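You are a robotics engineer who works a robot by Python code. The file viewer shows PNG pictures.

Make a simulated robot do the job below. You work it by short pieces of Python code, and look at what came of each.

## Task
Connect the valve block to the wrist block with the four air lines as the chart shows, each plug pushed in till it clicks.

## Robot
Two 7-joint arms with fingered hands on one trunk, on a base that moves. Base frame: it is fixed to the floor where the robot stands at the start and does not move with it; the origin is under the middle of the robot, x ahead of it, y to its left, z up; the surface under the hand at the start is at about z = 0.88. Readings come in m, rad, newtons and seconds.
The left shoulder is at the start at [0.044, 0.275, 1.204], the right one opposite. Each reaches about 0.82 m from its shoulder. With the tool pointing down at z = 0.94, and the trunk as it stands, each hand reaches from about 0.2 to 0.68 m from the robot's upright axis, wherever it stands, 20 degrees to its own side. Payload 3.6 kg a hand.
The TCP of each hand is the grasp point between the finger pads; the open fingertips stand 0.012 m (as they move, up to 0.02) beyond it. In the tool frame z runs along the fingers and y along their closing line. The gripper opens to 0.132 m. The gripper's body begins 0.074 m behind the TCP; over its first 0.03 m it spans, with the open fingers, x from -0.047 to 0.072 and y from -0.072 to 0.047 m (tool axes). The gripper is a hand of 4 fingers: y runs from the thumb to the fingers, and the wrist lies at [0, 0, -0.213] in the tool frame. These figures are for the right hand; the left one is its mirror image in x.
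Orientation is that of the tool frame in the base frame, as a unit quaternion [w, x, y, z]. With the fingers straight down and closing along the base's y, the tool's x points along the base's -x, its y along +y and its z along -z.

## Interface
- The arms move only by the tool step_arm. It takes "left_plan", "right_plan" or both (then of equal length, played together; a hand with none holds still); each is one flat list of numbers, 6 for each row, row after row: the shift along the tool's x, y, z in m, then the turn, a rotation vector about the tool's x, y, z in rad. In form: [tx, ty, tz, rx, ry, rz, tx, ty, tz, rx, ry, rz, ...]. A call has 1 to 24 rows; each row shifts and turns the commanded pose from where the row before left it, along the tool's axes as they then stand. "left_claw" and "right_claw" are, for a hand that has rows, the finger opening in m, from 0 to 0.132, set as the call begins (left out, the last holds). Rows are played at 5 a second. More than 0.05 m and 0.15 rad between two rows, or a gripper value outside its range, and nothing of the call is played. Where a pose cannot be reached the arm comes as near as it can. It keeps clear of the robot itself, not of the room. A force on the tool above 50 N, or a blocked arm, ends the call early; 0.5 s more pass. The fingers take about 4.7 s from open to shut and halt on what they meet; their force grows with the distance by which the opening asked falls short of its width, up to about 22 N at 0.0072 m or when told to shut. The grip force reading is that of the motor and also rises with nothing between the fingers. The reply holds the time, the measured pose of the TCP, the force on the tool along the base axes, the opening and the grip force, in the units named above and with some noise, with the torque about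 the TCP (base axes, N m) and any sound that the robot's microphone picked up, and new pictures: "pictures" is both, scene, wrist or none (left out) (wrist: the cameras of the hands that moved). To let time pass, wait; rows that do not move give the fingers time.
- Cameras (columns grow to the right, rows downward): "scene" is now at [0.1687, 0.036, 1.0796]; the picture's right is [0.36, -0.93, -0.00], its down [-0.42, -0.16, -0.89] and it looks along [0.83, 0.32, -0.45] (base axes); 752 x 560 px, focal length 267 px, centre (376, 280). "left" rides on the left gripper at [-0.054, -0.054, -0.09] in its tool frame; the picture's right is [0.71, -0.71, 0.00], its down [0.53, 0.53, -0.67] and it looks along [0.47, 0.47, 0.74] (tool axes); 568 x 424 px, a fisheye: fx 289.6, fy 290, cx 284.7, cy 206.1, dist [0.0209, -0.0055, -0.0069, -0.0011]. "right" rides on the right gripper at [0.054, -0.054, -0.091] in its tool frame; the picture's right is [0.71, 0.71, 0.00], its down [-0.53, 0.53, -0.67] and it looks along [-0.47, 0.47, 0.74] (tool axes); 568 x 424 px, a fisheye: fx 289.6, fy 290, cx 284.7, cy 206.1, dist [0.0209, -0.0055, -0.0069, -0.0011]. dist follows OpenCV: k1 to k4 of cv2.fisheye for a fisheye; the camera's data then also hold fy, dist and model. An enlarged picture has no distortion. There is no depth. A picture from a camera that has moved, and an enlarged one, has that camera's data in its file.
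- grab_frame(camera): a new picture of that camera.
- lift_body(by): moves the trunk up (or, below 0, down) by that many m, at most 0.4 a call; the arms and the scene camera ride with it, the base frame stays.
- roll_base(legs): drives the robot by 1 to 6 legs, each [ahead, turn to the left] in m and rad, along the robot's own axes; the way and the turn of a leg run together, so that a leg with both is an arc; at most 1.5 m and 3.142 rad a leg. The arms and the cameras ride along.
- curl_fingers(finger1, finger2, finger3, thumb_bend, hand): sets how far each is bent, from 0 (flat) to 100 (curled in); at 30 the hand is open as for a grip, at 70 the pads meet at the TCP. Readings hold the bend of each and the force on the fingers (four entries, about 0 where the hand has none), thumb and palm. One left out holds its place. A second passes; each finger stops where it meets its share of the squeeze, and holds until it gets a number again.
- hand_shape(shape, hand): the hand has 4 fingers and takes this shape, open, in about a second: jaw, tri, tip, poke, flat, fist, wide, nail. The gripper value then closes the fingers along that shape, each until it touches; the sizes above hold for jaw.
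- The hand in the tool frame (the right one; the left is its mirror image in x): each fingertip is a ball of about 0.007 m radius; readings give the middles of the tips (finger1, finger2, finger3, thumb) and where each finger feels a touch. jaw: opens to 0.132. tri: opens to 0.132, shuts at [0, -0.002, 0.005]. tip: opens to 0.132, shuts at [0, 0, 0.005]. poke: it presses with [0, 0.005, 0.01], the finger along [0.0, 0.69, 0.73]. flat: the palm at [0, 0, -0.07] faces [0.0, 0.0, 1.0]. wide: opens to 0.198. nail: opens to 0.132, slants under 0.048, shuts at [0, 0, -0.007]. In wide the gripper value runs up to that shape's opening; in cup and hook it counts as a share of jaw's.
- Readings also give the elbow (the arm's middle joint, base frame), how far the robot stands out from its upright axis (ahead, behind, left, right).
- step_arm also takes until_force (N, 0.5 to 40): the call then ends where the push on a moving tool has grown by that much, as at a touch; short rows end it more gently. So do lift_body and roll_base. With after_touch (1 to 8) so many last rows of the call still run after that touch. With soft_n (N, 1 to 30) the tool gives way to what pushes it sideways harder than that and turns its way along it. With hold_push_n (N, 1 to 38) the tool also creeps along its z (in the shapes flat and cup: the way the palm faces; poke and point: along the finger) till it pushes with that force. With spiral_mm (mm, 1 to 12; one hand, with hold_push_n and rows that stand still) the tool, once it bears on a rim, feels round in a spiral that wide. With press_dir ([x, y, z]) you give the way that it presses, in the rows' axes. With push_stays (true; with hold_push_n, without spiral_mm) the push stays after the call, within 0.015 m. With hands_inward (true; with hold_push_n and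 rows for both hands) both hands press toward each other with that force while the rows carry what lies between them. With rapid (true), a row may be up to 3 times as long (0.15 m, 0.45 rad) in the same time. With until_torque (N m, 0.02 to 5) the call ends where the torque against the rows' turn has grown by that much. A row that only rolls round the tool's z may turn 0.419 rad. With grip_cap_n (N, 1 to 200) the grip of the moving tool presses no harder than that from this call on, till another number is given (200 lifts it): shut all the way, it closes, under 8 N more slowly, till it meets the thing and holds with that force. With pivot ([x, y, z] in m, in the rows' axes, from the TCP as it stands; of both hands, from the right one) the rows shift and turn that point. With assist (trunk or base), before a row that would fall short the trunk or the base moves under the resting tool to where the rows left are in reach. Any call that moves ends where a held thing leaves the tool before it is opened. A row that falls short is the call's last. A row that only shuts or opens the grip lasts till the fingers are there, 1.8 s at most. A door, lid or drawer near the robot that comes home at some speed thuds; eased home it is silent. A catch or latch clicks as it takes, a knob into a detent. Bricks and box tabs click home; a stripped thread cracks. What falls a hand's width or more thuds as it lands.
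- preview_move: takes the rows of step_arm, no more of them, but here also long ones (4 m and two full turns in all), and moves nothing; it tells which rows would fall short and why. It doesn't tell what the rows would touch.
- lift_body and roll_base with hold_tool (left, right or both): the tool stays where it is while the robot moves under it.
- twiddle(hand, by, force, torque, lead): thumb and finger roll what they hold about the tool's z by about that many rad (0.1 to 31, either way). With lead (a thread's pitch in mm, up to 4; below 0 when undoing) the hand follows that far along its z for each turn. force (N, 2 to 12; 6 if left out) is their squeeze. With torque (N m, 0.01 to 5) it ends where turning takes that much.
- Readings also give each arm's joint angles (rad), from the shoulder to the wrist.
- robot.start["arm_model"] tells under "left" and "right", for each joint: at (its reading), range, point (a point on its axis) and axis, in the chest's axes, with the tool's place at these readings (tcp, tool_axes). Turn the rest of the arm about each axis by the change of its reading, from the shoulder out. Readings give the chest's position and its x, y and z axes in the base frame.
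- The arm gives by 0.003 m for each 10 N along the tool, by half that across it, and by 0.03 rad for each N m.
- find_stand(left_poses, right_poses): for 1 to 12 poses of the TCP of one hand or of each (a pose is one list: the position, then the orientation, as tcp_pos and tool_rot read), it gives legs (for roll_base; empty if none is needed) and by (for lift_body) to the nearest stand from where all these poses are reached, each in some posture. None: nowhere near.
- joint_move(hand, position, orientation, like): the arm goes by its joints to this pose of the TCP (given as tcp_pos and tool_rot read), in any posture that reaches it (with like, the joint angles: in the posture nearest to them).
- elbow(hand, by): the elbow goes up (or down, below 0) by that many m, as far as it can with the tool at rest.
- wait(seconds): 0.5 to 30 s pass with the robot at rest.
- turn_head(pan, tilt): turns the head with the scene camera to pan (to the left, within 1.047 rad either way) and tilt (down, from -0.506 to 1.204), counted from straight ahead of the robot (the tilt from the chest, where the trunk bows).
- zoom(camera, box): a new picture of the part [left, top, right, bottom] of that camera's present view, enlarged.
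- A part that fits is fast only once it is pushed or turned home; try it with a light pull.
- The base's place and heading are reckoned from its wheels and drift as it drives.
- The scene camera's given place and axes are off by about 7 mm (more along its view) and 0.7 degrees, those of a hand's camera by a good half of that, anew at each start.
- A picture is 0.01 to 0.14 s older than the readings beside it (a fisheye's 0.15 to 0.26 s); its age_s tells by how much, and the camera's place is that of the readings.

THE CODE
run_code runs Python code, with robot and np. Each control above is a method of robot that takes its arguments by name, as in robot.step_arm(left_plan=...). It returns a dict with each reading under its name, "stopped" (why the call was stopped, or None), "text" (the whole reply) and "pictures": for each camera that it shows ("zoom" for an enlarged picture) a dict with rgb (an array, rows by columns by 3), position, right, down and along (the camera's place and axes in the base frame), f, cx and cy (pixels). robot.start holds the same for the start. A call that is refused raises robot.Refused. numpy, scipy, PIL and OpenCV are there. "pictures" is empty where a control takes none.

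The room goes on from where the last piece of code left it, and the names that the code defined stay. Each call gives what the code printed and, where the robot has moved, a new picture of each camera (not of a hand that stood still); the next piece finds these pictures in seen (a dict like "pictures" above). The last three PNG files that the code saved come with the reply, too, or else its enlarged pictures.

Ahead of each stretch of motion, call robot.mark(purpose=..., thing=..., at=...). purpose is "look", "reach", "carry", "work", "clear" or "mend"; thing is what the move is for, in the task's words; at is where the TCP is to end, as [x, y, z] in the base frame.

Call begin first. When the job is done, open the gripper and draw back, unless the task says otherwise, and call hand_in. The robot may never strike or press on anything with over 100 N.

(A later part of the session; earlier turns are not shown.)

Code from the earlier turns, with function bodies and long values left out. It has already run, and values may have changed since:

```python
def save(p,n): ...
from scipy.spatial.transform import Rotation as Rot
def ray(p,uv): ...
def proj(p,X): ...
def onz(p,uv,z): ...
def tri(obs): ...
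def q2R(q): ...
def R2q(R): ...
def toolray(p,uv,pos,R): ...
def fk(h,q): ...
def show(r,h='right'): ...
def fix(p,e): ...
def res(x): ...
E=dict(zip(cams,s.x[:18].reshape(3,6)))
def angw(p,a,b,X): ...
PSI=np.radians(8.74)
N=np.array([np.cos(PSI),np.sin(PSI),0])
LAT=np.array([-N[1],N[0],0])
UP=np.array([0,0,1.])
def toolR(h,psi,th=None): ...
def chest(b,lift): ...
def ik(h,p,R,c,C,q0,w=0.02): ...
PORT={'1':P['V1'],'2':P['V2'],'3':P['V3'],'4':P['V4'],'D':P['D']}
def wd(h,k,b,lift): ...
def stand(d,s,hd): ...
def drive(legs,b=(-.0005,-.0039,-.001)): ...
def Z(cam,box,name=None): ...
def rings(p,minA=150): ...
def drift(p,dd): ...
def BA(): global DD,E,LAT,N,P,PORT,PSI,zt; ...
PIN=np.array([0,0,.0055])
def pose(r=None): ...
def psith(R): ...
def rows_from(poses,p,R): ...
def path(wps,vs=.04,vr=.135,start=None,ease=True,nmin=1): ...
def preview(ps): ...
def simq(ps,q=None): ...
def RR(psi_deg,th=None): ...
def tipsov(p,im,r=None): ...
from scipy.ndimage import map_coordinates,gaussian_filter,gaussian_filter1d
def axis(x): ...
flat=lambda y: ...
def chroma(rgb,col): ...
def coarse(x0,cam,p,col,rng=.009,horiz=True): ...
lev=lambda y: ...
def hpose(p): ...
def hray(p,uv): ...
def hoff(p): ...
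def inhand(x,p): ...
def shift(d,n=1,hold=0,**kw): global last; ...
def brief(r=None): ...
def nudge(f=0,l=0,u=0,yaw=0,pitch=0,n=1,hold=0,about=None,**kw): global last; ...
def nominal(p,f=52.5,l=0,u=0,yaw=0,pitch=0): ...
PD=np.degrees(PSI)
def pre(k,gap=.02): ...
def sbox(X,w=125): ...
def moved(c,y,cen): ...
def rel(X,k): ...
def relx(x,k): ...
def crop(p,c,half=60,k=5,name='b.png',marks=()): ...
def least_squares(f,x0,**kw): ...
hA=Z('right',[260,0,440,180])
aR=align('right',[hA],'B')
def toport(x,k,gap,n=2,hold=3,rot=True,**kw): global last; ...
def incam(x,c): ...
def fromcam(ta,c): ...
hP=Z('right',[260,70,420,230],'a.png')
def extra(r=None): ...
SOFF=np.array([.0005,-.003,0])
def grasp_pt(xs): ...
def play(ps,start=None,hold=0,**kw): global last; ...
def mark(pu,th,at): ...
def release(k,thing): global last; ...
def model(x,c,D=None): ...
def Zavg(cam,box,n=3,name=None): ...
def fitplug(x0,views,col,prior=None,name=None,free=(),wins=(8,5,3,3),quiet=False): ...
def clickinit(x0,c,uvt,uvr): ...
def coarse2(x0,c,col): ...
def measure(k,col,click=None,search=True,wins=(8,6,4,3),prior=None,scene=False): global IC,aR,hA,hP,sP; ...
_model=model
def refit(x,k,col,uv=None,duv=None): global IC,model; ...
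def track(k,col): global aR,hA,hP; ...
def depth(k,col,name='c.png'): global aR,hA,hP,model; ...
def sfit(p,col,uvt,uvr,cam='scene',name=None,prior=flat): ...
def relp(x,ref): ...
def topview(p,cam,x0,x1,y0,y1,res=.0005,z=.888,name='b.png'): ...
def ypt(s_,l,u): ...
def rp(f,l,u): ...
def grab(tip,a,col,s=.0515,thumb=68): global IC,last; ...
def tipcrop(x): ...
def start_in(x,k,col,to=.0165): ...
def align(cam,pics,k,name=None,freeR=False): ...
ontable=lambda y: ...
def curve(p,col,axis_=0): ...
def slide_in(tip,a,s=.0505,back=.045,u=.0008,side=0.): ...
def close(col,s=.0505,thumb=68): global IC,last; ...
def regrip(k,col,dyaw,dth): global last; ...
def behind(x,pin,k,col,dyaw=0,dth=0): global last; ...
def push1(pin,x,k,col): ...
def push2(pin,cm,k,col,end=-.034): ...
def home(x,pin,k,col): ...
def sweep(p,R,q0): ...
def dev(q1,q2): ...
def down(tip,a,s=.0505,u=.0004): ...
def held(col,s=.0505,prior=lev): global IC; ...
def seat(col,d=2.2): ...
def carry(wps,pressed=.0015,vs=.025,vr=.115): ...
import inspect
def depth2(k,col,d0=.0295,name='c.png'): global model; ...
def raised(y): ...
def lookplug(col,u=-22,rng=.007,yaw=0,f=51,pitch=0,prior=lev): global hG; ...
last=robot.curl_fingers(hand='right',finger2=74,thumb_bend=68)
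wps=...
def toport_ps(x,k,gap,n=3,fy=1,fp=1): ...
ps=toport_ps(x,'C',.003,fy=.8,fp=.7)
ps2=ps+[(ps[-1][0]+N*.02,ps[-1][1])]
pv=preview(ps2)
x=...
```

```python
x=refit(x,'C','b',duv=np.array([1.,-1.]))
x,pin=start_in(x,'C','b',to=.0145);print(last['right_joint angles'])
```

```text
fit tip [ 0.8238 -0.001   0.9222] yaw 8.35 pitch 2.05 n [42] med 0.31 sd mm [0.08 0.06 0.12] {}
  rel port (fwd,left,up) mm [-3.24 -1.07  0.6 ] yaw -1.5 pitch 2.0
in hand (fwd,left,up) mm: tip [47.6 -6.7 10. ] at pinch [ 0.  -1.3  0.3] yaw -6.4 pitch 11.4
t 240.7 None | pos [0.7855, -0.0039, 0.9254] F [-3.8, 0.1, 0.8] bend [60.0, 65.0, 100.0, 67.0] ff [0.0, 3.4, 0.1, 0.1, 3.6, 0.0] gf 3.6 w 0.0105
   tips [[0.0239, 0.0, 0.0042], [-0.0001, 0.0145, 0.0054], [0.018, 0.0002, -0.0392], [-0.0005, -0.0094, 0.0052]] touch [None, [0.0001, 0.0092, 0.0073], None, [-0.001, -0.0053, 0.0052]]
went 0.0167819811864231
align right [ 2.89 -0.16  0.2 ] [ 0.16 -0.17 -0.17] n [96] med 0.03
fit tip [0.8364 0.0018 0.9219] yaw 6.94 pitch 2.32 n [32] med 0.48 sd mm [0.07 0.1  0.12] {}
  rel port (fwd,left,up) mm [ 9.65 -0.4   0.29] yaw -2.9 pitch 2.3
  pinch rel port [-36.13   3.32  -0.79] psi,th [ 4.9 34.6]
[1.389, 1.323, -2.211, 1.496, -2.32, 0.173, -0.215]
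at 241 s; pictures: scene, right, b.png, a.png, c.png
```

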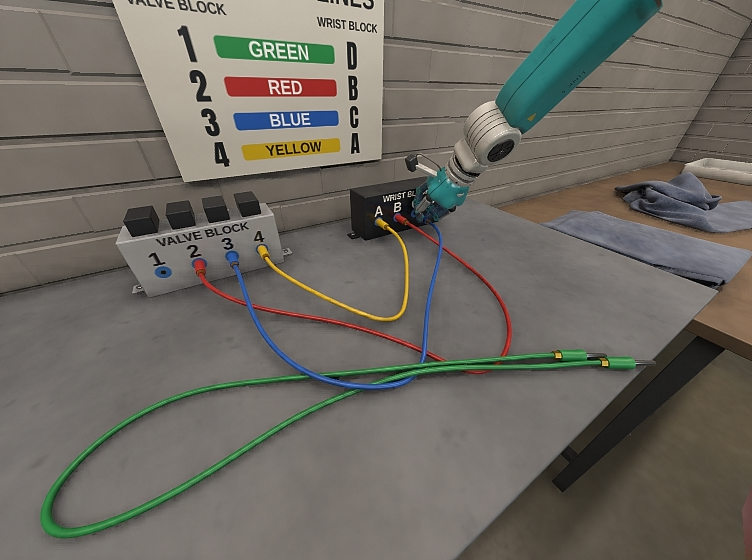

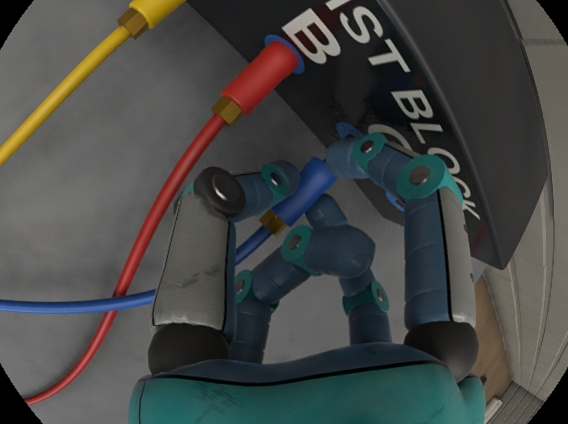

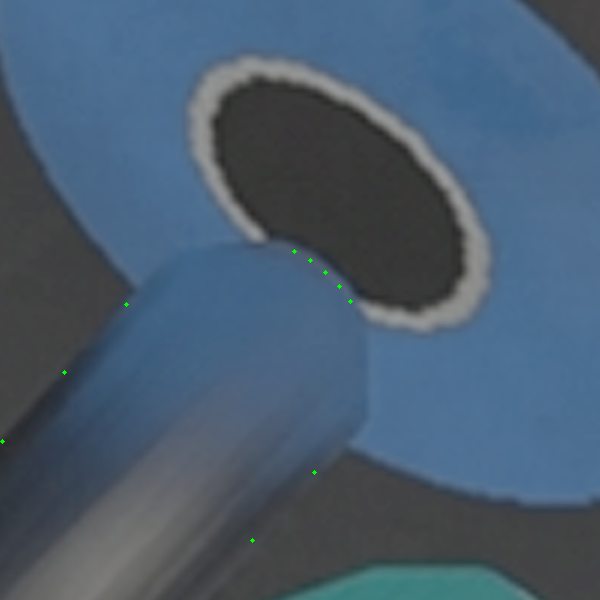

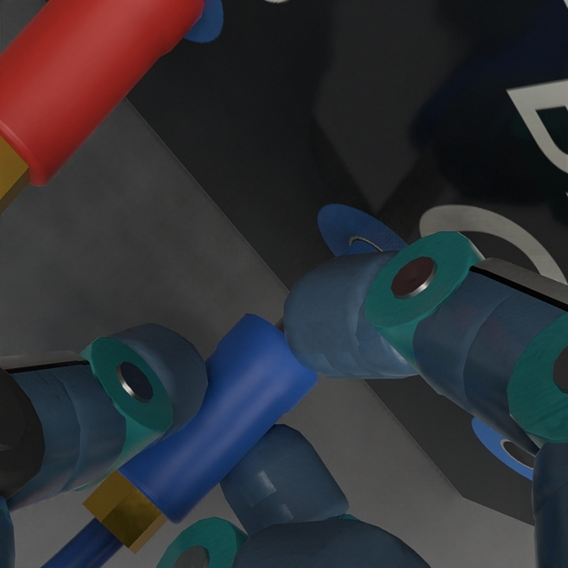

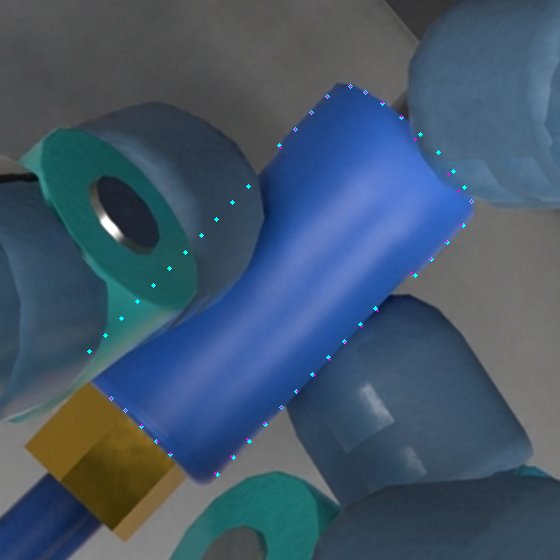

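```python
src=inspect.getsource(behind).replace("play(ps)\n","play(ps,grip_cap_n=200)\n");exec(src)
p_,R_=pose();ps=path([(PORT['C']-N*.068,RR(PD-1,43.5)),(PORT['C']-N*.036,RR(PD-1,43.5))],vs=.015);pv=preview(ps);print(pv);simq(ps)
if pv.startswith('every'):x,pin=regrip('C','b',-5.7,9);print(last['right_joint angles'])
```

```text
every row is in reach
right fingertips at the last pose, as now bent (base frame): [[0.809, -0.003, 0.938], [0.795, -0.019, 0.921], [0.774, -0.008, 0.966], [0.79, 0.004, 0.922]]
0 [ 1.3   1.37 -2.08  1.54 -2.44  0.24 -0.15] e 0.000 0.001 m 0.42 [ 0.49 -0.12  1.31]
3 [ 0.83  1.44 -1.49  1.66 -2.77  0.46 -0.01] e 0.000 0.000 m 0.09 [ 0.45 -0.16  1.27]
5 [ 0.8   1.4  -1.4   1.59 -2.66  0.45 -0.16] e 0.000 0.000 m 0.20 [ 0.45 -0.16  1.26]
t 241.7 None | pos [0.7872, -0.0028, 0.9247] F [-1.19, -0.22, 0.16] bend [60.0, 63.0, 100.0, 63.0] ff [0.0, 0.1, 0.0, 0.0, 0.0, 0.0] gf 0.0 w 0.0147
   tips [[0.0239, 0.0, 0.0042], [0.0002, 0.0189, 0.0066], [0.018, 0.0002, -0.0392], [0.0003, -0.0181, 0.005]] touch None
align right [1.9  0.46 0.61] [ 0.16 -0.16 -0.12] n [101] med 0.20
fit tip [0.8365 0.002  0.9219] yaw 7.24 pitch 2.53 n [44] med 0.23 sd mm [0.05 0.09 0.12] {}
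  rel port (fwd,left,up) mm [ 9.75 -0.27  0.28] yaw -2.6 pitch 2.5
  pinch rel port [-34.28   2.89  -0.94] psi,th [ 4.9 34.7]
t 244.1 None | pos [0.7534, -0.011, 0.9228] F [0.09, 0.07, -0.06] bend [60.0, 71.0, 100.0, 70.0] ff [0.0, 0.1, 0.0, 0.1, 0.1, 0.2] gf 0.0 w 0.0099
   tips [[0.0239, 0.0, 0.0042], [0.0002, 0.0064, 0.0045], [0.018, 0.0002, -0.0392], [0.0001, -0.0073, 0.0047]] touch None
align right [ 0.96 -0.09  0.21] [ 0.15 -0.21 -0.27] n [142] med 0.21
fit tip [0.8592 0.0063 0.9217] yaw 9.96 pitch 0.20 n [7] med 0.14 sd mm [0.12 0.34 0.34] {}
  rel port (fwd,left,up) mm [32.85  0.07  0.12] yaw 0.1 pitch 0.2
  pinch rel port [-67.77   1.2   -3.21] psi,th [-1.3 43.6]
[0.82, 1.471, -1.504, 1.73, -2.85, 0.494, 0.063]
at 244 s; pictures: scene, right, a.png, c.png
```

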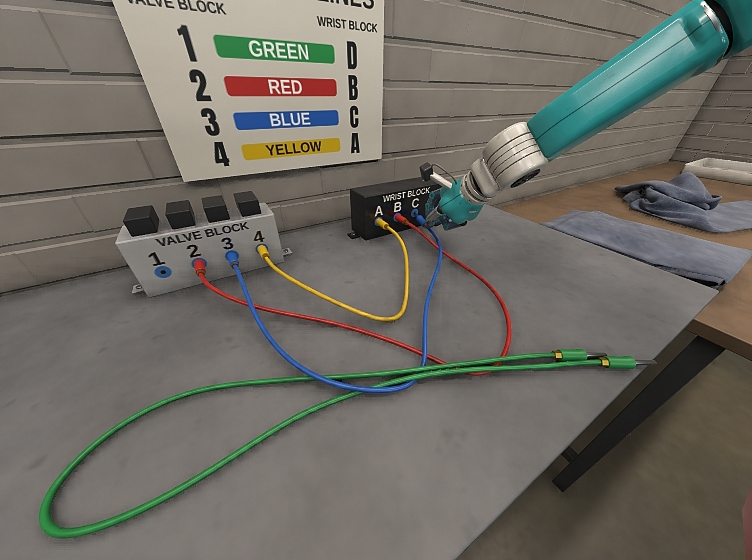

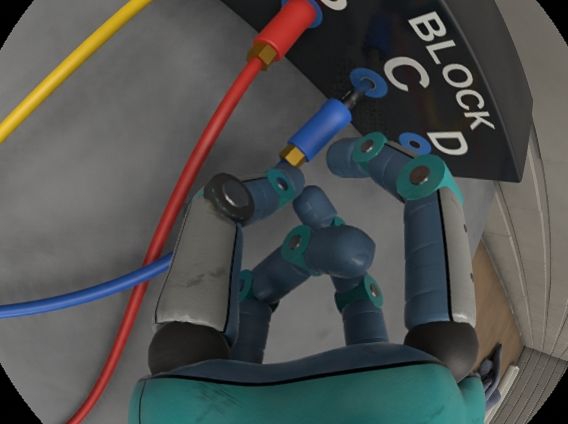

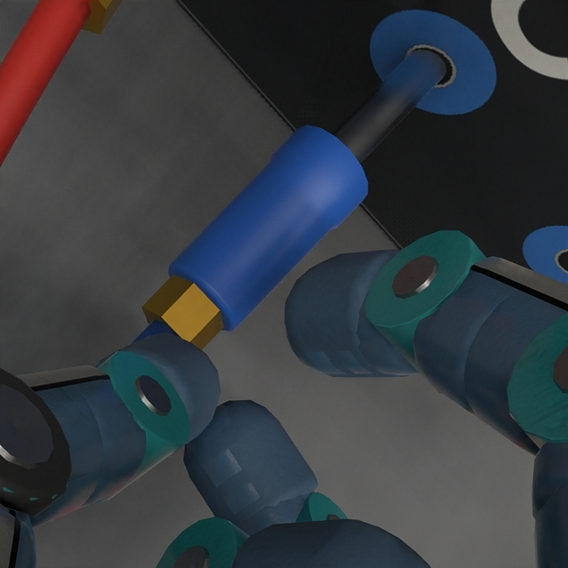

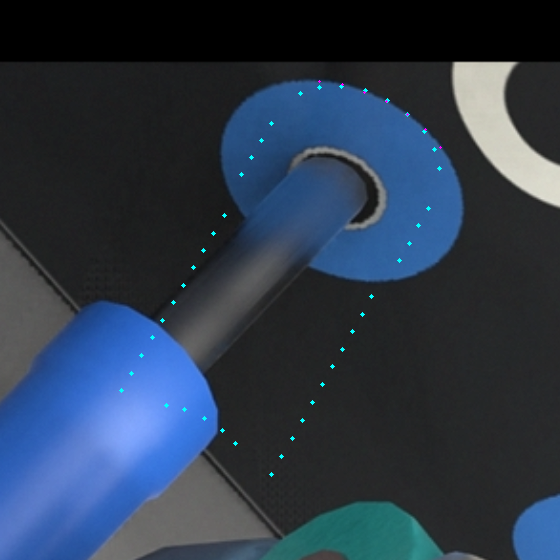

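```python
c=aR(hP);k='C'
def cocked(k,col,cands=None,name='c.png'):
    global model
    c=aR(hP);ch,S=chroma(hP['rgb'],col);M=gaussian_filter(np.clip(ch/S/.4,0,1),1.5);best=(-1e9,0)
    for d in np.arange(.001,.013,.001):
      for yw in np.radians(np.arange(-18,7,3)):
        for pt in np.radians(np.arange(0,21,3)):
            y=np.r_[0,0,0,PSI+yw,pt];y[:3]=PORT[k]+axis(y)*d;pts,tg,ins,kd=model(y,c);m=(kd=='col')|(kd=='rear');dn=pts[m]-ins[m];dn/=np.linalg.norm(dn,axis=1)[:,None]
            sc=map_coordinates(M,proj(c,pts[m]-dn*.0012).T[::-1],order=1).sum()-map_coordinates(M,proj(c,pts[m]+dn*.0012).T[::-1],order=1).sum()
            if sc>best[0]:best=(sc,y)
    def pr(y):
        a=axis(y);m=y[:3]-a*((y[:3]-PORT[k])@N)/(a@N)-PORT[k];return [m@LAT/.0003,m[2]/.0003]
    model=lambda *a:tuple(v[22:-5] for v in _model(*a))
    try:x=fitplug(best[1],[(None,c)],col,pr,name=name,wins=(12,8,5,4))
    finally:model=_model
    relx(x,k);return x
x=cocked('C','b');IC=incam(x,c);tip,a=inhand(fromcam(IC,fix(hP,E['right'])),hP)
sP=Z('scene',[390,190,470,250],'b.png')
```

```text
fit tip [0.8341 0.001  0.9229] yaw 0.83 pitch 11.59 n [44] med 0.23 sd mm [0.12 0.09 0.16] {}
  rel port (fwd,left,up) mm [ 7.2  -0.85  1.24] yaw -9.0 pitch 11.6
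in hand (fwd,left,up) mm: tip [75.  -0.4  5. ] at pinch [  0.    9.9 -11. ] yaw -7.9 pitch 11.9
at 244 s; pictures: c.png, b.png
```

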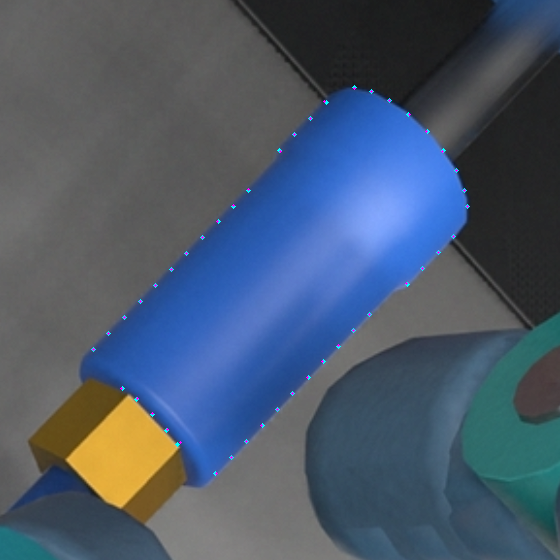

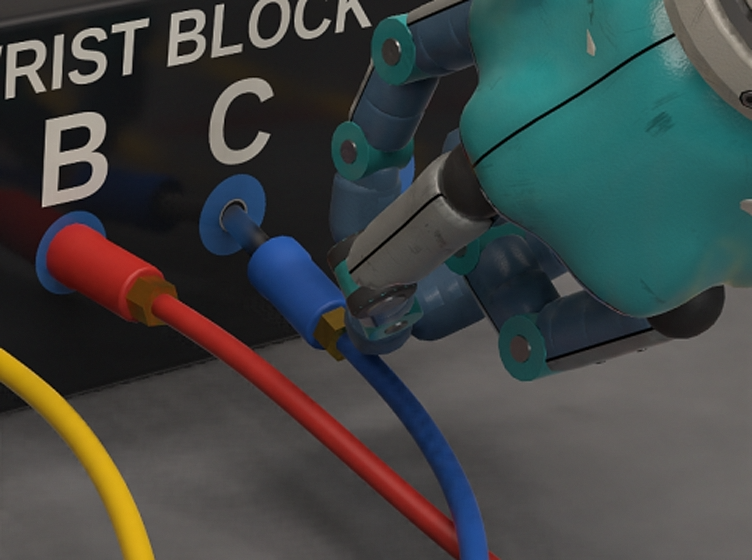

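```python
mark('mend','blue air line plug in wrist port C',PORT['C']-N*.07)
nudge(f=-3,u=2)
last=robot.curl_fingers(hand='right',finger1=57,finger2=64,thumb_bend=62);brief()
def view(k):
    global hA,hP,aR
    hA=Z('right',[205,0,445,240]);hP=Z('right',[235,70,405,240],'a.png');aR=align('right',[hA],k)
def pinpos(k):
    c=aR(hP);hp,hR=hpose(hP);c0=fix(hP,E['right']);A0=np.stack([c0[j] for j in('right','down','along')]);A1=np.stack([c[j] for j in('right','down','along')],1)
    pin=c['position']+A1@A0@(hp+hR@PIN-c0['position']);print('  pinch rel port',rel(pin,k),'psi,th',(np.degrees(psith(A1@A0@hR))-[PD,0]).round(1));return pin
view('C');x=cocked('C','b');pin=pinpos('C')
if (x[:3]-PORT['C'])@N>.004:
    tgt=x[:3]-axis(x)*.0775-UP*.0028;print(rel(tgt,'C'));d=tgt-pin;p_,R_=pose()
    play([(p_+(d-UP*d[2])*.8+UP*d[2]*.3,R_),(p_+d,R_)],hold=2);brief()
    view('C');x=cocked('C','b');pin=pinpos('C');IC=incam(x,aR(hP));tip,a=inhand(fromcam(IC,fix(hP,E['right'])),hP)
```

```text
t 245.7 None | pos [0.7512, -0.0127, 0.9242] F [-0.09, -0.19, 0.07] bend [56.0, 64.0, 100.0, 62.0] ff [0.0, 0.1, 0.1, 0.1, 0.0, 0.0] gf 0.0 w 0.0209
   tips [[0.0296, 0.0, 0.0056], [0.0006, 0.0159, 0.005], [0.018, 0.0002, -0.0392], [0.0007, -0.0202, 0.0054]] touch None
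align right [1.46 0.28 0.03] [ 0.16 -0.2  -0.26] n [118] med 0.23
fit tip [0.8341 0.001  0.9228] yaw 0.56 pitch 11.41 n [44] med 0.19 sd mm [0.12 0.09 0.15] {}
  rel port (fwd,left,up) mm [ 7.17 -0.86  1.18] yaw -9.3 pitch 11.4
  pinch rel port [-71.01   0.7   -0.93] psi,th [-1.2 43.6]
[-67.8   11.39 -16.95]
t 246.8 None | pos [0.7517, -0.0022, 0.908] F [0.78, -0.03, 1.04] bend [56.0, 64.0, 100.0, 62.0] ff [0.0, 0.0, 0.0, 0.0, 0.0, 0.0] gf 0.1 w 0.0208
   tips [[0.0296, 0.0, 0.0056], [-0.0001, 0.0177, 0.0046], [0.018, 0.0002, -0.0392], [0.0007, -0.0202, 0.0054]] touch None
align right [ 1.71 -1.42 -0.05] [ 0.13 -0.22 -0.29] n [118] med 0.22
fit tip [0.8338 0.0008 0.9228] yaw -0.41 pitch 11.07 n [29] med 0.19 sd mm [0.19 0.1  0.15] {}
  rel port (fwd,left,up) mm [ 6.86 -1.01  1.15] yaw -10.2 pitch 11.1
  pinch rel port [-67.54  11.34 -16.93] psi,th [-1.3 43.6]
in hand (fwd,left,up) mm: tip [ 74.5 -10.8  18.5] at pinch [0.  1.1 3.3] yaw -9.1 pitch 11.4
at 247 s; pictures: scene, right, a.png, c.png
```

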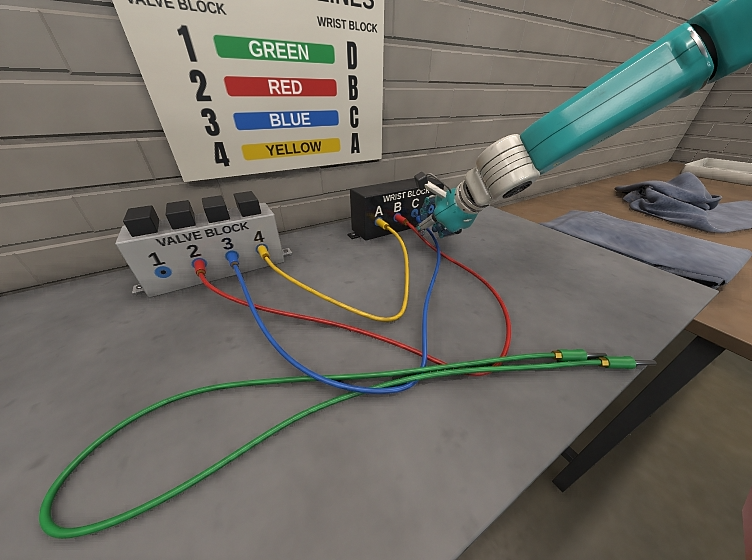

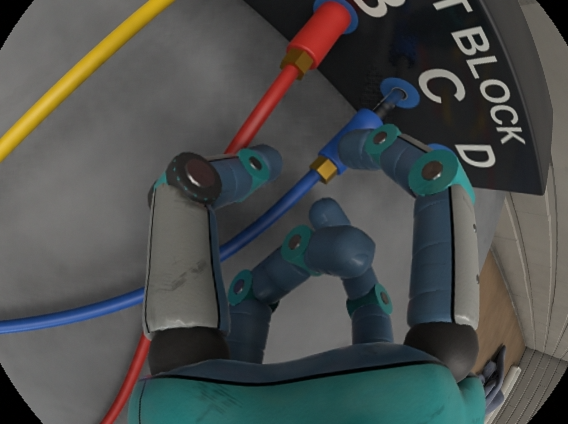

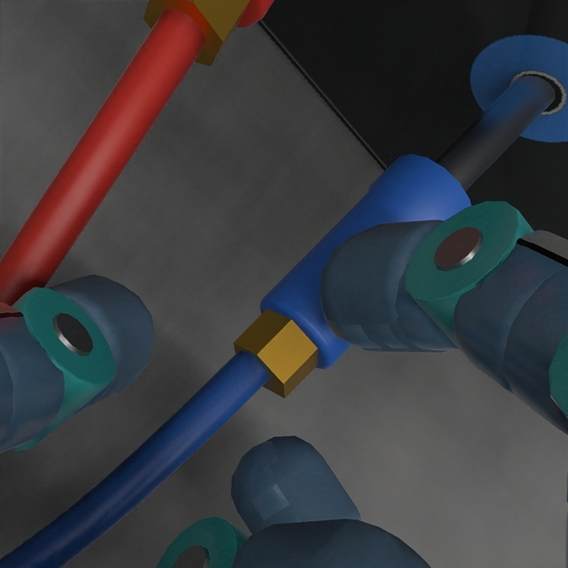

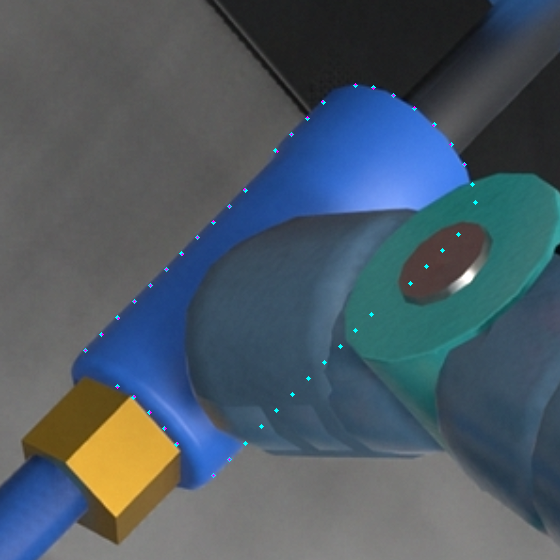

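```python
last=robot.curl_fingers(hand='right',finger2=71,thumb_bend=70);last=robot.wait(seconds=.5);brief()
view('C');x=cocked('C','b');pin=pinpos('C')
gap=last['right_fingertips'][1][1]-last['right_fingertips'][3][1];print(gap)
if (x[:3]-PORT['C'])@N>.004 and np.degrees(x[4])<13:
    d=PORT['C']-N*.0645-UP*.0025-pin;lat=d-N*(d@N);p_,R_=pose()
    play([(p_+lat*s_+N*(d@N)*t_,R_) for s_,t_ in[(.25,0),(.55,.1),(.85,.5),(1,1)]],hold=2);brief()
    view('C');x=cocked('C','b');pin=pinpos('C')
```

```text
t 248.5 None | pos [0.7507, -0.0012, 0.9101] F [-1.17, 0.05, 1.38] bend [55.0, 70.0, 100.0, 69.0] ff [0.8, 0.1, 0.0, 0.0, 0.0, 0.0] gf 0.4 w 0.0171
   tips [[0.031, 0.0003, 0.0052], [-0.0002, 0.0072, 0.0046], [0.018, 0.0002, -0.0392], [0.0001, -0.0083, 0.0063]] touch [[0.0312, 0.0039, 0.014], None, None, None]
align right [ 2.3   0.59 -0.22] [ 0.1  -0.21 -0.23] n [125] med 0.24
fit tip [0.8334 0.0007 0.9227] yaw -0.34 pitch 10.93 n [29] med 0.19 sd mm [0.19 0.1  0.15] {}
  rel port (fwd,left,up) mm [ 6.44 -0.98  1.05] yaw -10.2 pitch 10.9
  pinch rel port [-68.3   11.33 -17.21] psi,th [-1.3 43.6]
0.0155
t 249.7 None | pos [0.7556, -0.0115, 0.9243] F [-2.67, 0.08, -0.48] bend [56.0, 70.0, 100.0, 69.0] ff [0.0, 0.0, 0.1, 0.0, 0.0, 0.0] gf 0.0 w 0.0163
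   tips [[0.0302, -0.0002, 0.0043], [-0.0002, 0.0072, 0.0046], [0.018, 0.0002, -0.0392], [0.0001, -0.0083, 0.0063]] touch None
align right [ 1.52 -0.14  0.16] [ 0.13 -0.26 -0.24] n [96] med 0.22
fit tip [0.8373 0.0023 0.9216] yaw 9.02 pitch -0.72 n [36] med 0.06 sd mm [0.17 0.1  0.13] {}
  rel port (fwd,left,up) mm [10.56 -0.13  0.  ] yaw -0.8 pitch -0.7
  pinch rel port [-65.97   0.04  -2.03] psi,th [-1.2 43.5]
at 250 s; pictures: scene, right, a.png, c.png
```

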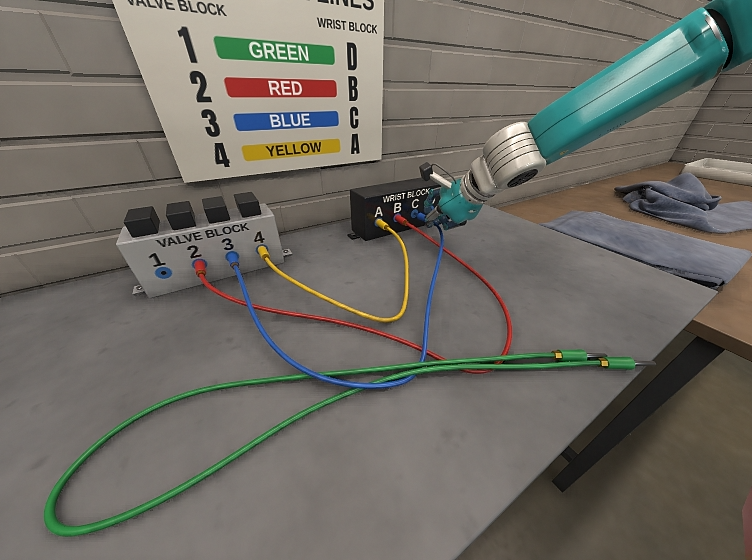

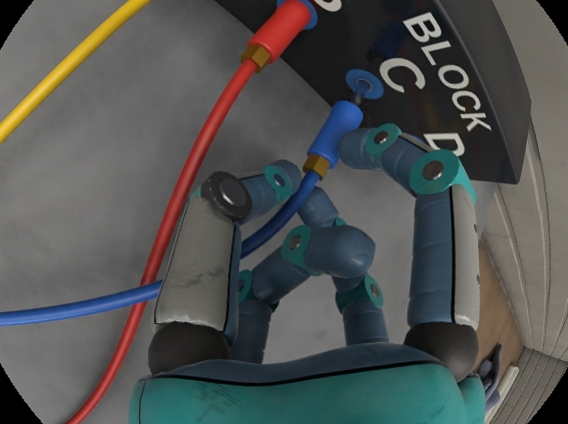

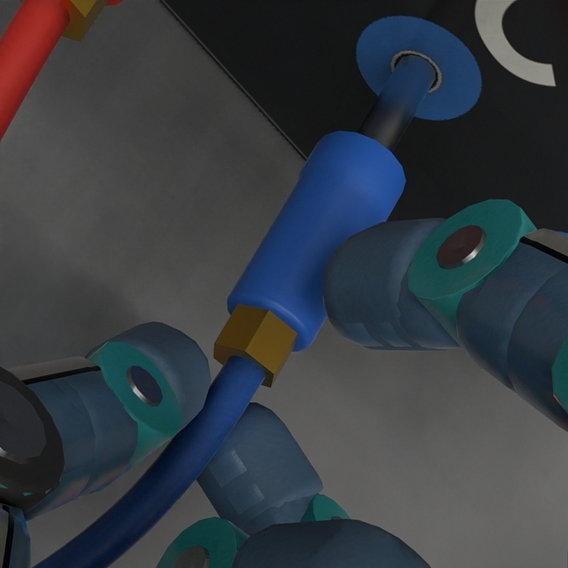

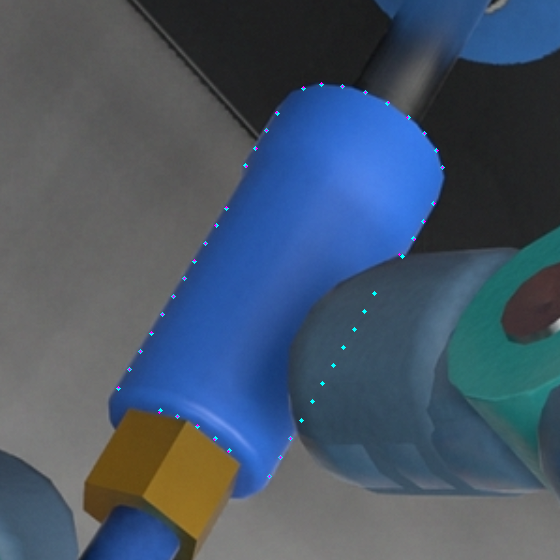

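```python
dsrc=inspect.getsource(depth).replace("np.arange(-.002,.033,.0005)","np.arange(-.002,.0301,.0005)").replace("wins=(12,8,5,4)","wins=(9,6,4,3)");exec(dsrc)
mark('work','blue air line plug into wrist port C',PORT['C']-N*.046)
x,pin=home(x,pin,'C','b')
```

```text
t 251.5 None | pos [0.7678, -0.0104, 0.922] F [-6.6, -1.8, -2.7] bend [56.0, 70.0, 100.0, 69.0] ff [0.1, 1.0, 0.0, 0.0, 1.9, 0.0] gf 1.7 w 0.0162
   tips [[0.0302, -0.0002, 0.0043], [-0.0001, 0.0066, 0.0047], [0.018, 0.0002, -0.0392], [0.0007, -0.0078, 0.0055]] touch [None, [0.0049, 0.0041, 0.0071], None, [0.0038, -0.0066, 0.008]]
align right [1.6  0.36 1.12] [ 0.15 -0.2  -0.15] n [94] med 0.21
fit tip [0.8451 0.0038 0.9218] yaw 10.02 pitch 0.28 n [35] med 0.03 sd mm [0.1  0.11 0.12] {}
  rel port (fwd,left,up) mm [18.55  0.04  0.13] yaw 0.2 pitch 0.3
  pinch rel port [-53.35  -0.7   -3.55] psi,th [-1.2 43.3]
   >> heard: snap
t 253.4 None | pos [0.7794, -0.0076, 0.9222] F [-14.76, -2.6, -2.11] bend [56.0, 70.0, 100.0, 70.0] ff [0.1, 3.6, 0.0, 0.0, 5.5, 0.0] gf 4.1 w 0.0162
   tips [[0.0302, -0.0002, 0.0043], [-0.0001, 0.0066, 0.0047], [0.018, 0.0002, -0.0392], [0.0, -0.0082, 0.007]] touch [None, [0.0038, 0.0038, 0.0085], None, [0.0031, -0.0042, 0.0073]]
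   >> heard: snap
align right [ 1.66 -0.35  1.2 ] [ 0.01 -0.21 -0.12] n [73] med 0.23
fit tip [0.8552 0.0056 0.9216] yaw 10.10 pitch 0.02 n [31] med 0.17 sd mm [0.08 0.14 0.16] {}
  rel port (fwd,left,up) mm [28.83  0.12 -0.  ] yaw 0.3 pitch 0.0
  pinch rel port [-41.94  -0.86  -3.92] psi,th [-1.3 42.9]
at 253 s; pictures: scene, right, a.png, c.png
```

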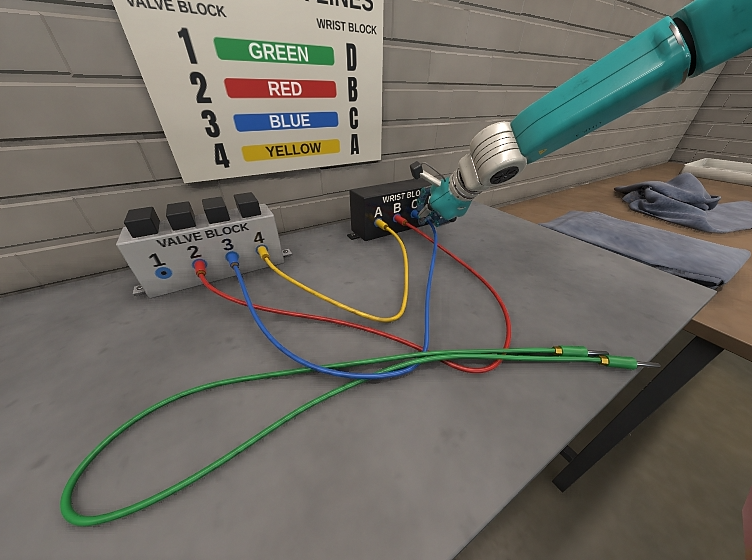

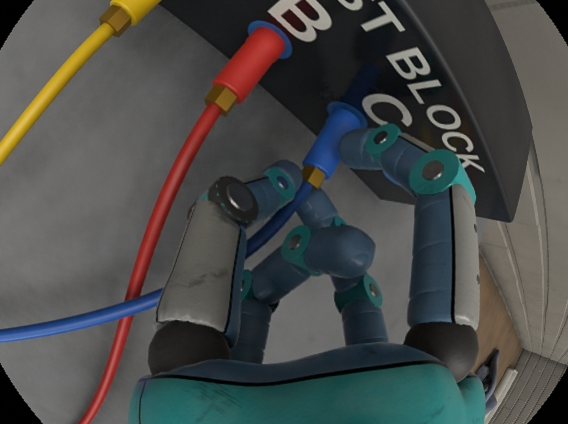

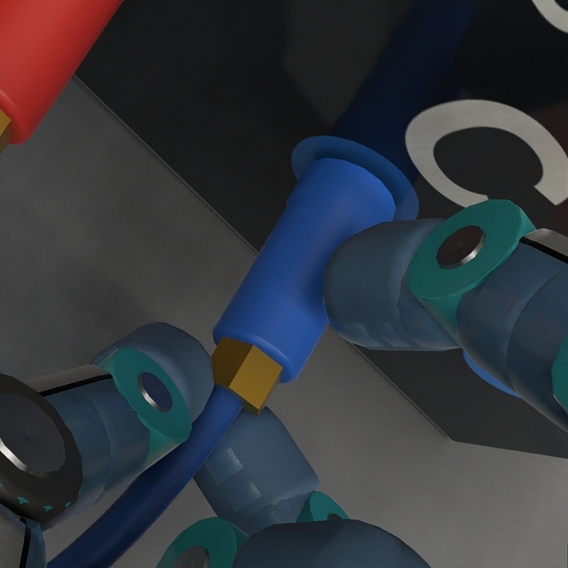

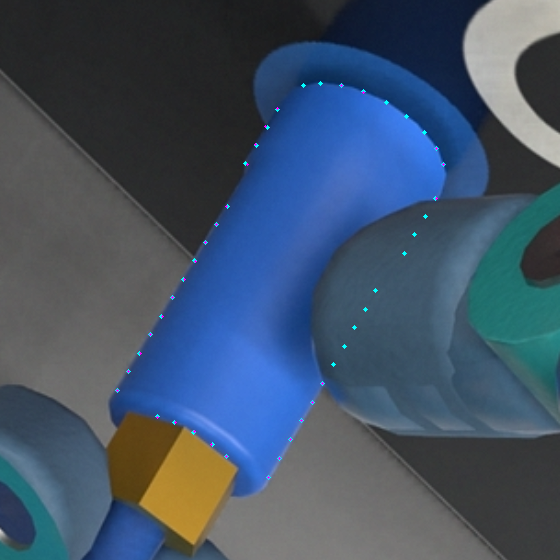

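```python
shift(N*.002+UP*.0005,1,hold=2);brief();x,pin=depth('C','b')
```

```text
t 254.1 None | pos [0.7801, -0.0075, 0.9218] F [-16.87, -3.21, -2.82] bend [56.0, 70.0, 100.0, 70.0] ff [0.1, 4.7, 0.1, 0.0, 6.0, 0.0] gf 5.0 w 0.0163
   tips [[0.0302, -0.0002, 0.0043], [-0.0001, 0.0066, 0.0047], [0.018, 0.0002, -0.0392], [0.0, -0.0082, 0.007]] touch [None, [0.0029, 0.0035, 0.0073], None, [0.0029, -0.0054, 0.008]]
align right [ 3.03 -0.21  1.21] [ 0.05 -0.18 -0.13] n [75] med 0.20
fit tip [0.8562 0.0058 0.9216] yaw 9.90 pitch -0.10 n [27] med 0.10 sd mm [0.12 0.18 0.24] {}
  rel port (fwd,left,up) mm [29.78  0.1  -0.08] yaw 0.1 pitch -0.1
  pinch rel port [-40.8   -0.78  -3.95] psi,th [-1.3 42.8]
at 254 s; pictures: scene, a.png, c.png
```

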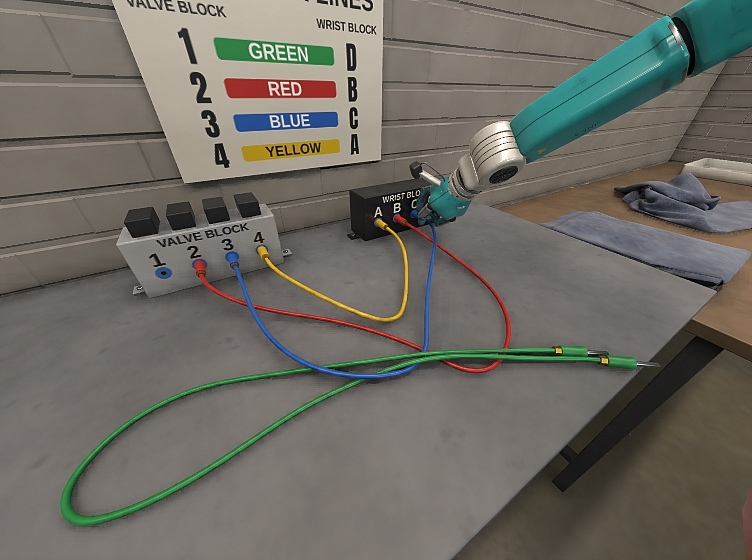

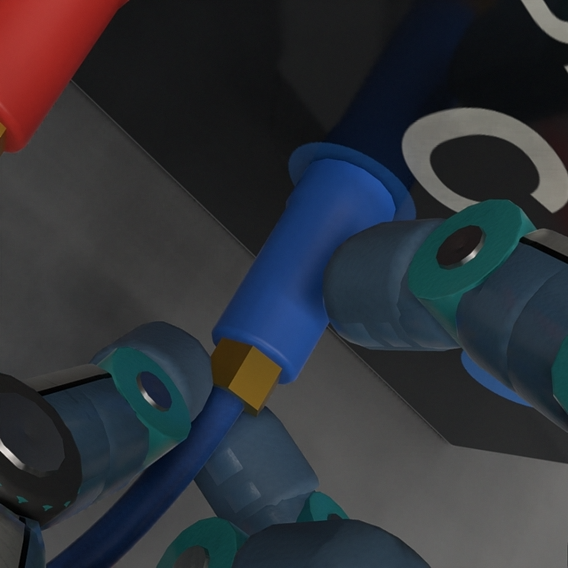

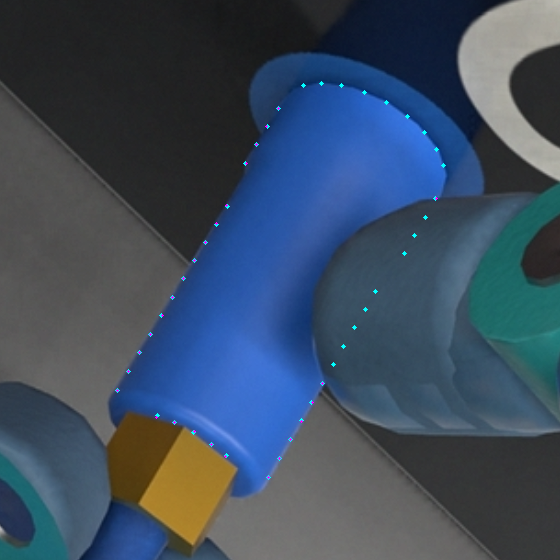

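```python
mark('clear','blue air line plug in wrist port C',PORT['C']-N*.052)
shift(-N*.014,1);last=robot.curl_fingers(hand='right',finger1=60,finger2=63,thumb_bend=63);brief()
q=robot.grab_frame(camera='scene')['pictures']['scene']
topview(q,'scene',.25,.85,-.2,.7,.001,.886,'b.png')
pg=Z('scene',[535,305,675,409],'a.png')
px=Z('scene',[270,290,520,476],'c.png')
```

```text
t 255.8 None | pos [0.776, -0.0066, 0.925] F [-0.24, -0.18, -1.31] bend [60.0, 63.0, 100.0, 63.0] ff [0.1, 0.0, 0.0, 0.1, 0.0, 0.0] gf 0.1 w 0.0149
   tips [[0.0222, -0.0004, 0.0047], [-0.0003, 0.0182, 0.0057], [0.018, 0.0002, -0.0392], [0.0001, -0.0184, 0.0047]] touch None
at 256 s; pictures: scene, right, b.png, a.png, c.png
```

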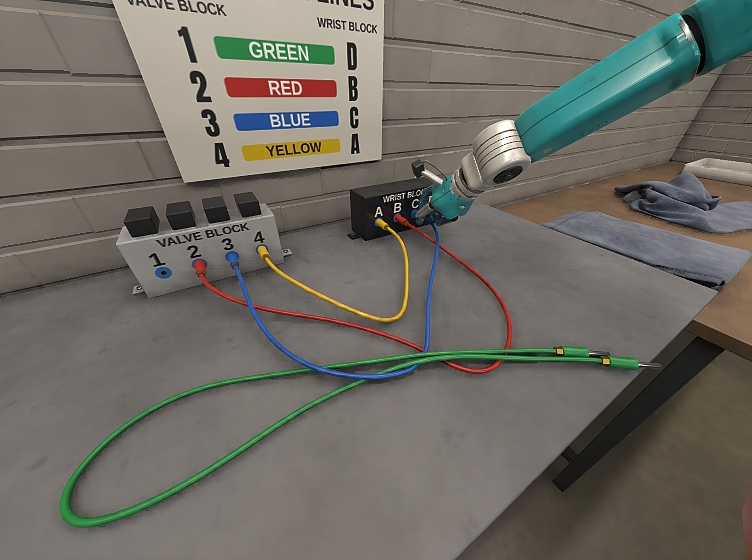

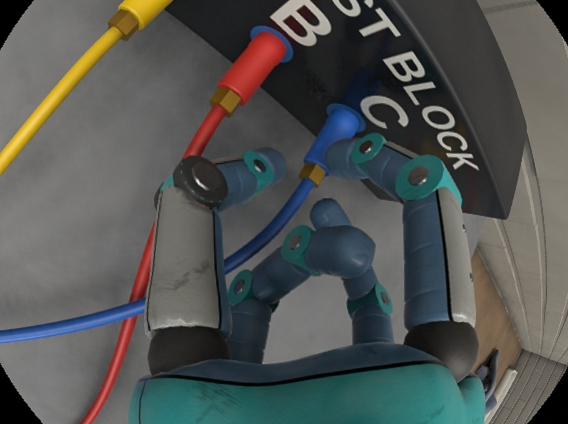

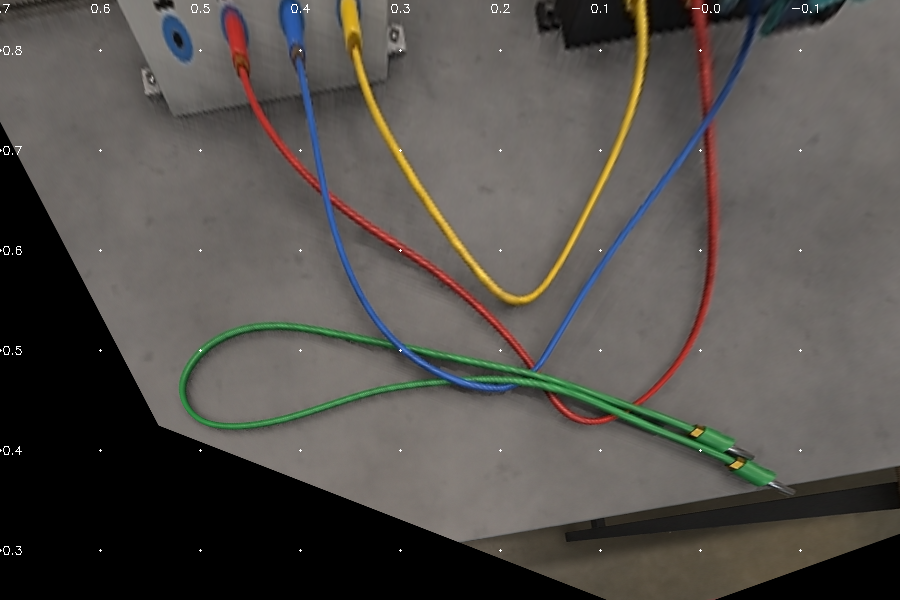

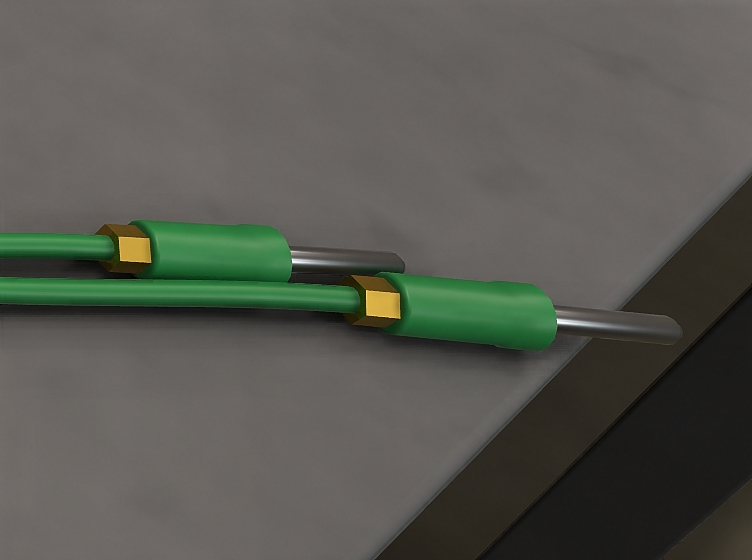

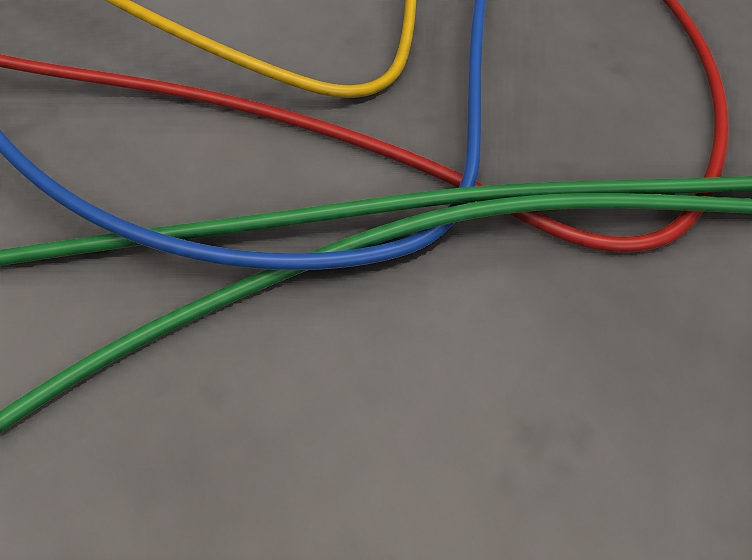

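```python
def lowp(y):return [(y[2]-np.sin(y[4])*.032-.8895)/.0005]
gf=sfit(pg,'g',(403,263),(138,249),name='b.png',prior=lowp)
gn=sfit(pg,'g',(680,331),(395,303),name='c.png',prior=lowp)
c=fix(pg,E['scene']);A_=axis(gf);L_=np.cross(UP,A_)
for uv in [(0,290),(100,291),(200,293),(300,297)]:
    q_=onz(c,uv,.8905)-gf[:3];print('near hose rel far tip',(q_@A_*1e3).round(1),(q_@L_*1e3).round(1))
gp,psi=grasp_pt(gf);print(gp,psi)
ps=path([(PORT['C']-N*.085+UP*.045,RR(PD-8,42)),([.56,-.03,.97],RR(-55,40)),(gp+[.015,0,.05],RR(psi+8)),(gp+UP*.025,RR(psi))])
print(len(ps),preview(ps));q1=simq(ps)
```

```text
fit tip [ 0.3899 -0.0473  0.889 ] yaw -114.80 pitch -0.87 n [51] med 0.08 sd mm [0.1  0.31 0.24] {}
fit tip [ 0.3549 -0.0856  0.8898] yaw -118.82 pitch 0.57 n [68] med 0.24 sd mm [0.08 0.33 0.22] {}
near hose rel far tip -98.1 -14.8
near hose rel far tip -75.2 -13.6
near hose rel far tip -52.5 -12.7
near hose rel far tip -30.2 -12.3
[ 0.4114 -0.0049  0.889 ] -114.79864134106518
18 every row is in reach
right fingertips at the last pose, as now bent (base frame): [[0.404, -0.023, 0.93], [0.394, -0.001, 0.913], [0.418, 0.008, 0.958], [0.427, -0.015, 0.914]]
0 [ 0.73  1.46 -1.31  1.71 -2.66  0.55 -0.15] e 0.000 0.000 m 0.20 [ 0.44 -0.17  1.27]
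3 [ 0.63  1.58 -1.19  2.1  -2.68  1.    0.21] e 0.000 0.000 m 0.18 [ 0.41 -0.19  1.29]
6 [ 0.6   1.52 -1.17  2.28 -2.63  1.45  0.58] e 0.000 0.000 m 0.23 [ 0.42 -0.19  1.27]
9 [ 0.64  1.42 -1.2   2.36 -2.45  1.8   0.98] e 0.000 0.000 m 0.15 [ 0.43 -0.17  1.25]
12 [ 0.83  1.3  -1.42  2.36 -2.15  1.95  1.51] e 0.000 0.000 m 0.06 [ 0.47 -0.14  1.24]
15 [ 1.    1.21 -1.68  2.28 -1.85  1.8   1.97] e 0.000 0.000 m 0.20 [ 0.5  -0.11  1.25]
17 [ 0.99  1.18 -1.75  2.19 -1.79  1.67  2.09] e 0.000 0.000 m 0.32 [ 0.5  -0.1   1.24]
at 256 s; pictures: scene, b.png, c.png
```

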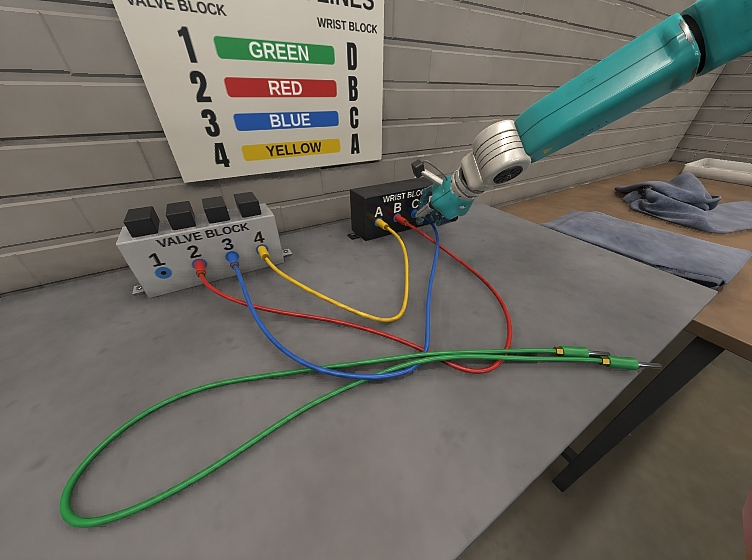

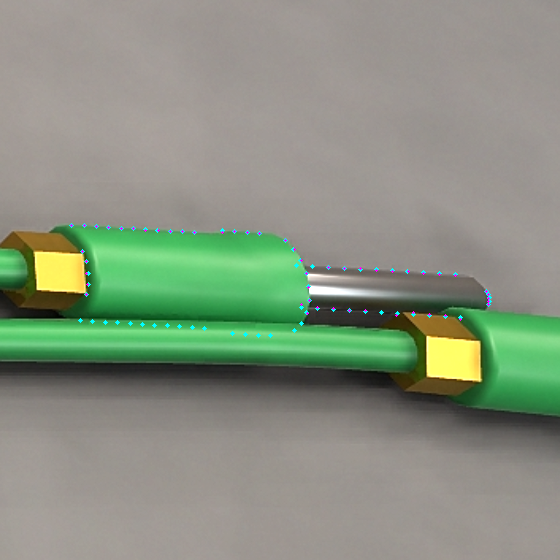

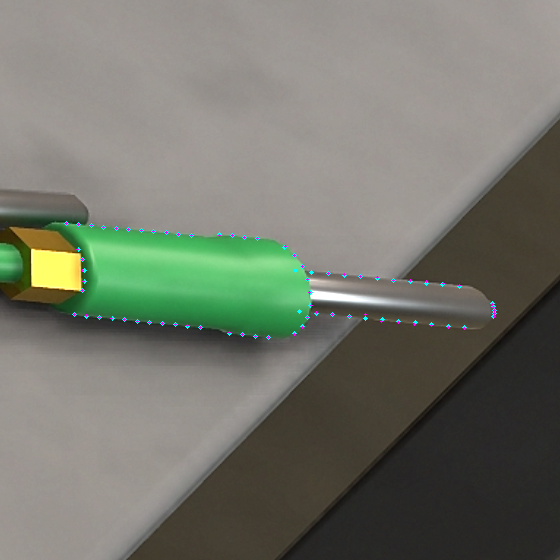

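```python
g=gf[:3]-A_*.044+L_*.007+SOFF*.5;g[2]=.889
mark('reach','green air line, first plug',g+L_*.028)
ps=path([(PORT['C']-N*.085+UP*.045,RR(PD-5,42)),([.58,-.04,.96],RR(-52,38)),(g+[.02,0,.042],RR(psi+10,43)),(g+UP*.024,RR(psi+2))])
pv=preview(ps);print(len(ps),pv)
if pv.startswith('every'):
    play(ps,hold=3,grip_cap_n=9);brief();print(last['right_joint angles'],last['right_elbow'])
    hG=Z('right',[215,55,415,255],'a.png')
    x=fitplug(coarse(nominal(hG,44,-7,-24,-2),'right',hG,'g',.007),[('right',hG)],'g',lev,name='c.png',wins=(14,8,5,3));tip,a=inhand(x,hG)
```

```text
18 every row is in reach
right fingertips at the last pose, as now bent (base frame): [[0.408, -0.029, 0.929], [0.398, -0.008, 0.912], [0.421, 0.002, 0.957], [0.431, -0.021, 0.913]]
t 260.0 None | pos [0.4172, -0.01, 0.9155] F [0.04, 0.21, -0.06] bend [60.0, 63.0, 100.0, 63.0] ff [0.1, 0.0, 0.0, 0.1, 0.1, 0.0] gf 0.0 w 0.0149
   tips [[0.0222, -0.0004, 0.0047], [-0.0003, 0.0182, 0.0057], [0.018, 0.0002, -0.0392], [0.0001, -0.0184, 0.0047]] touch None
[0.801, 1.213, -1.527, 2.213, -1.883, 1.805, 2.026] [0.4736, -0.1281, 1.2138]
fit tip [ 0.3898 -0.0473  0.8894] yaw -114.48 pitch 0.53 n [53] med 0.31 sd mm [0.22 0.06 0.36] {}
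in hand (fwd,left,up) mm: tip [ 41.7 -10.3 -23.6] at pinch [  0.   -8.9 -24.1] yaw -2.0 pitch 0.7
at 260 s; pictures: scene, right, a.png, c.png
```

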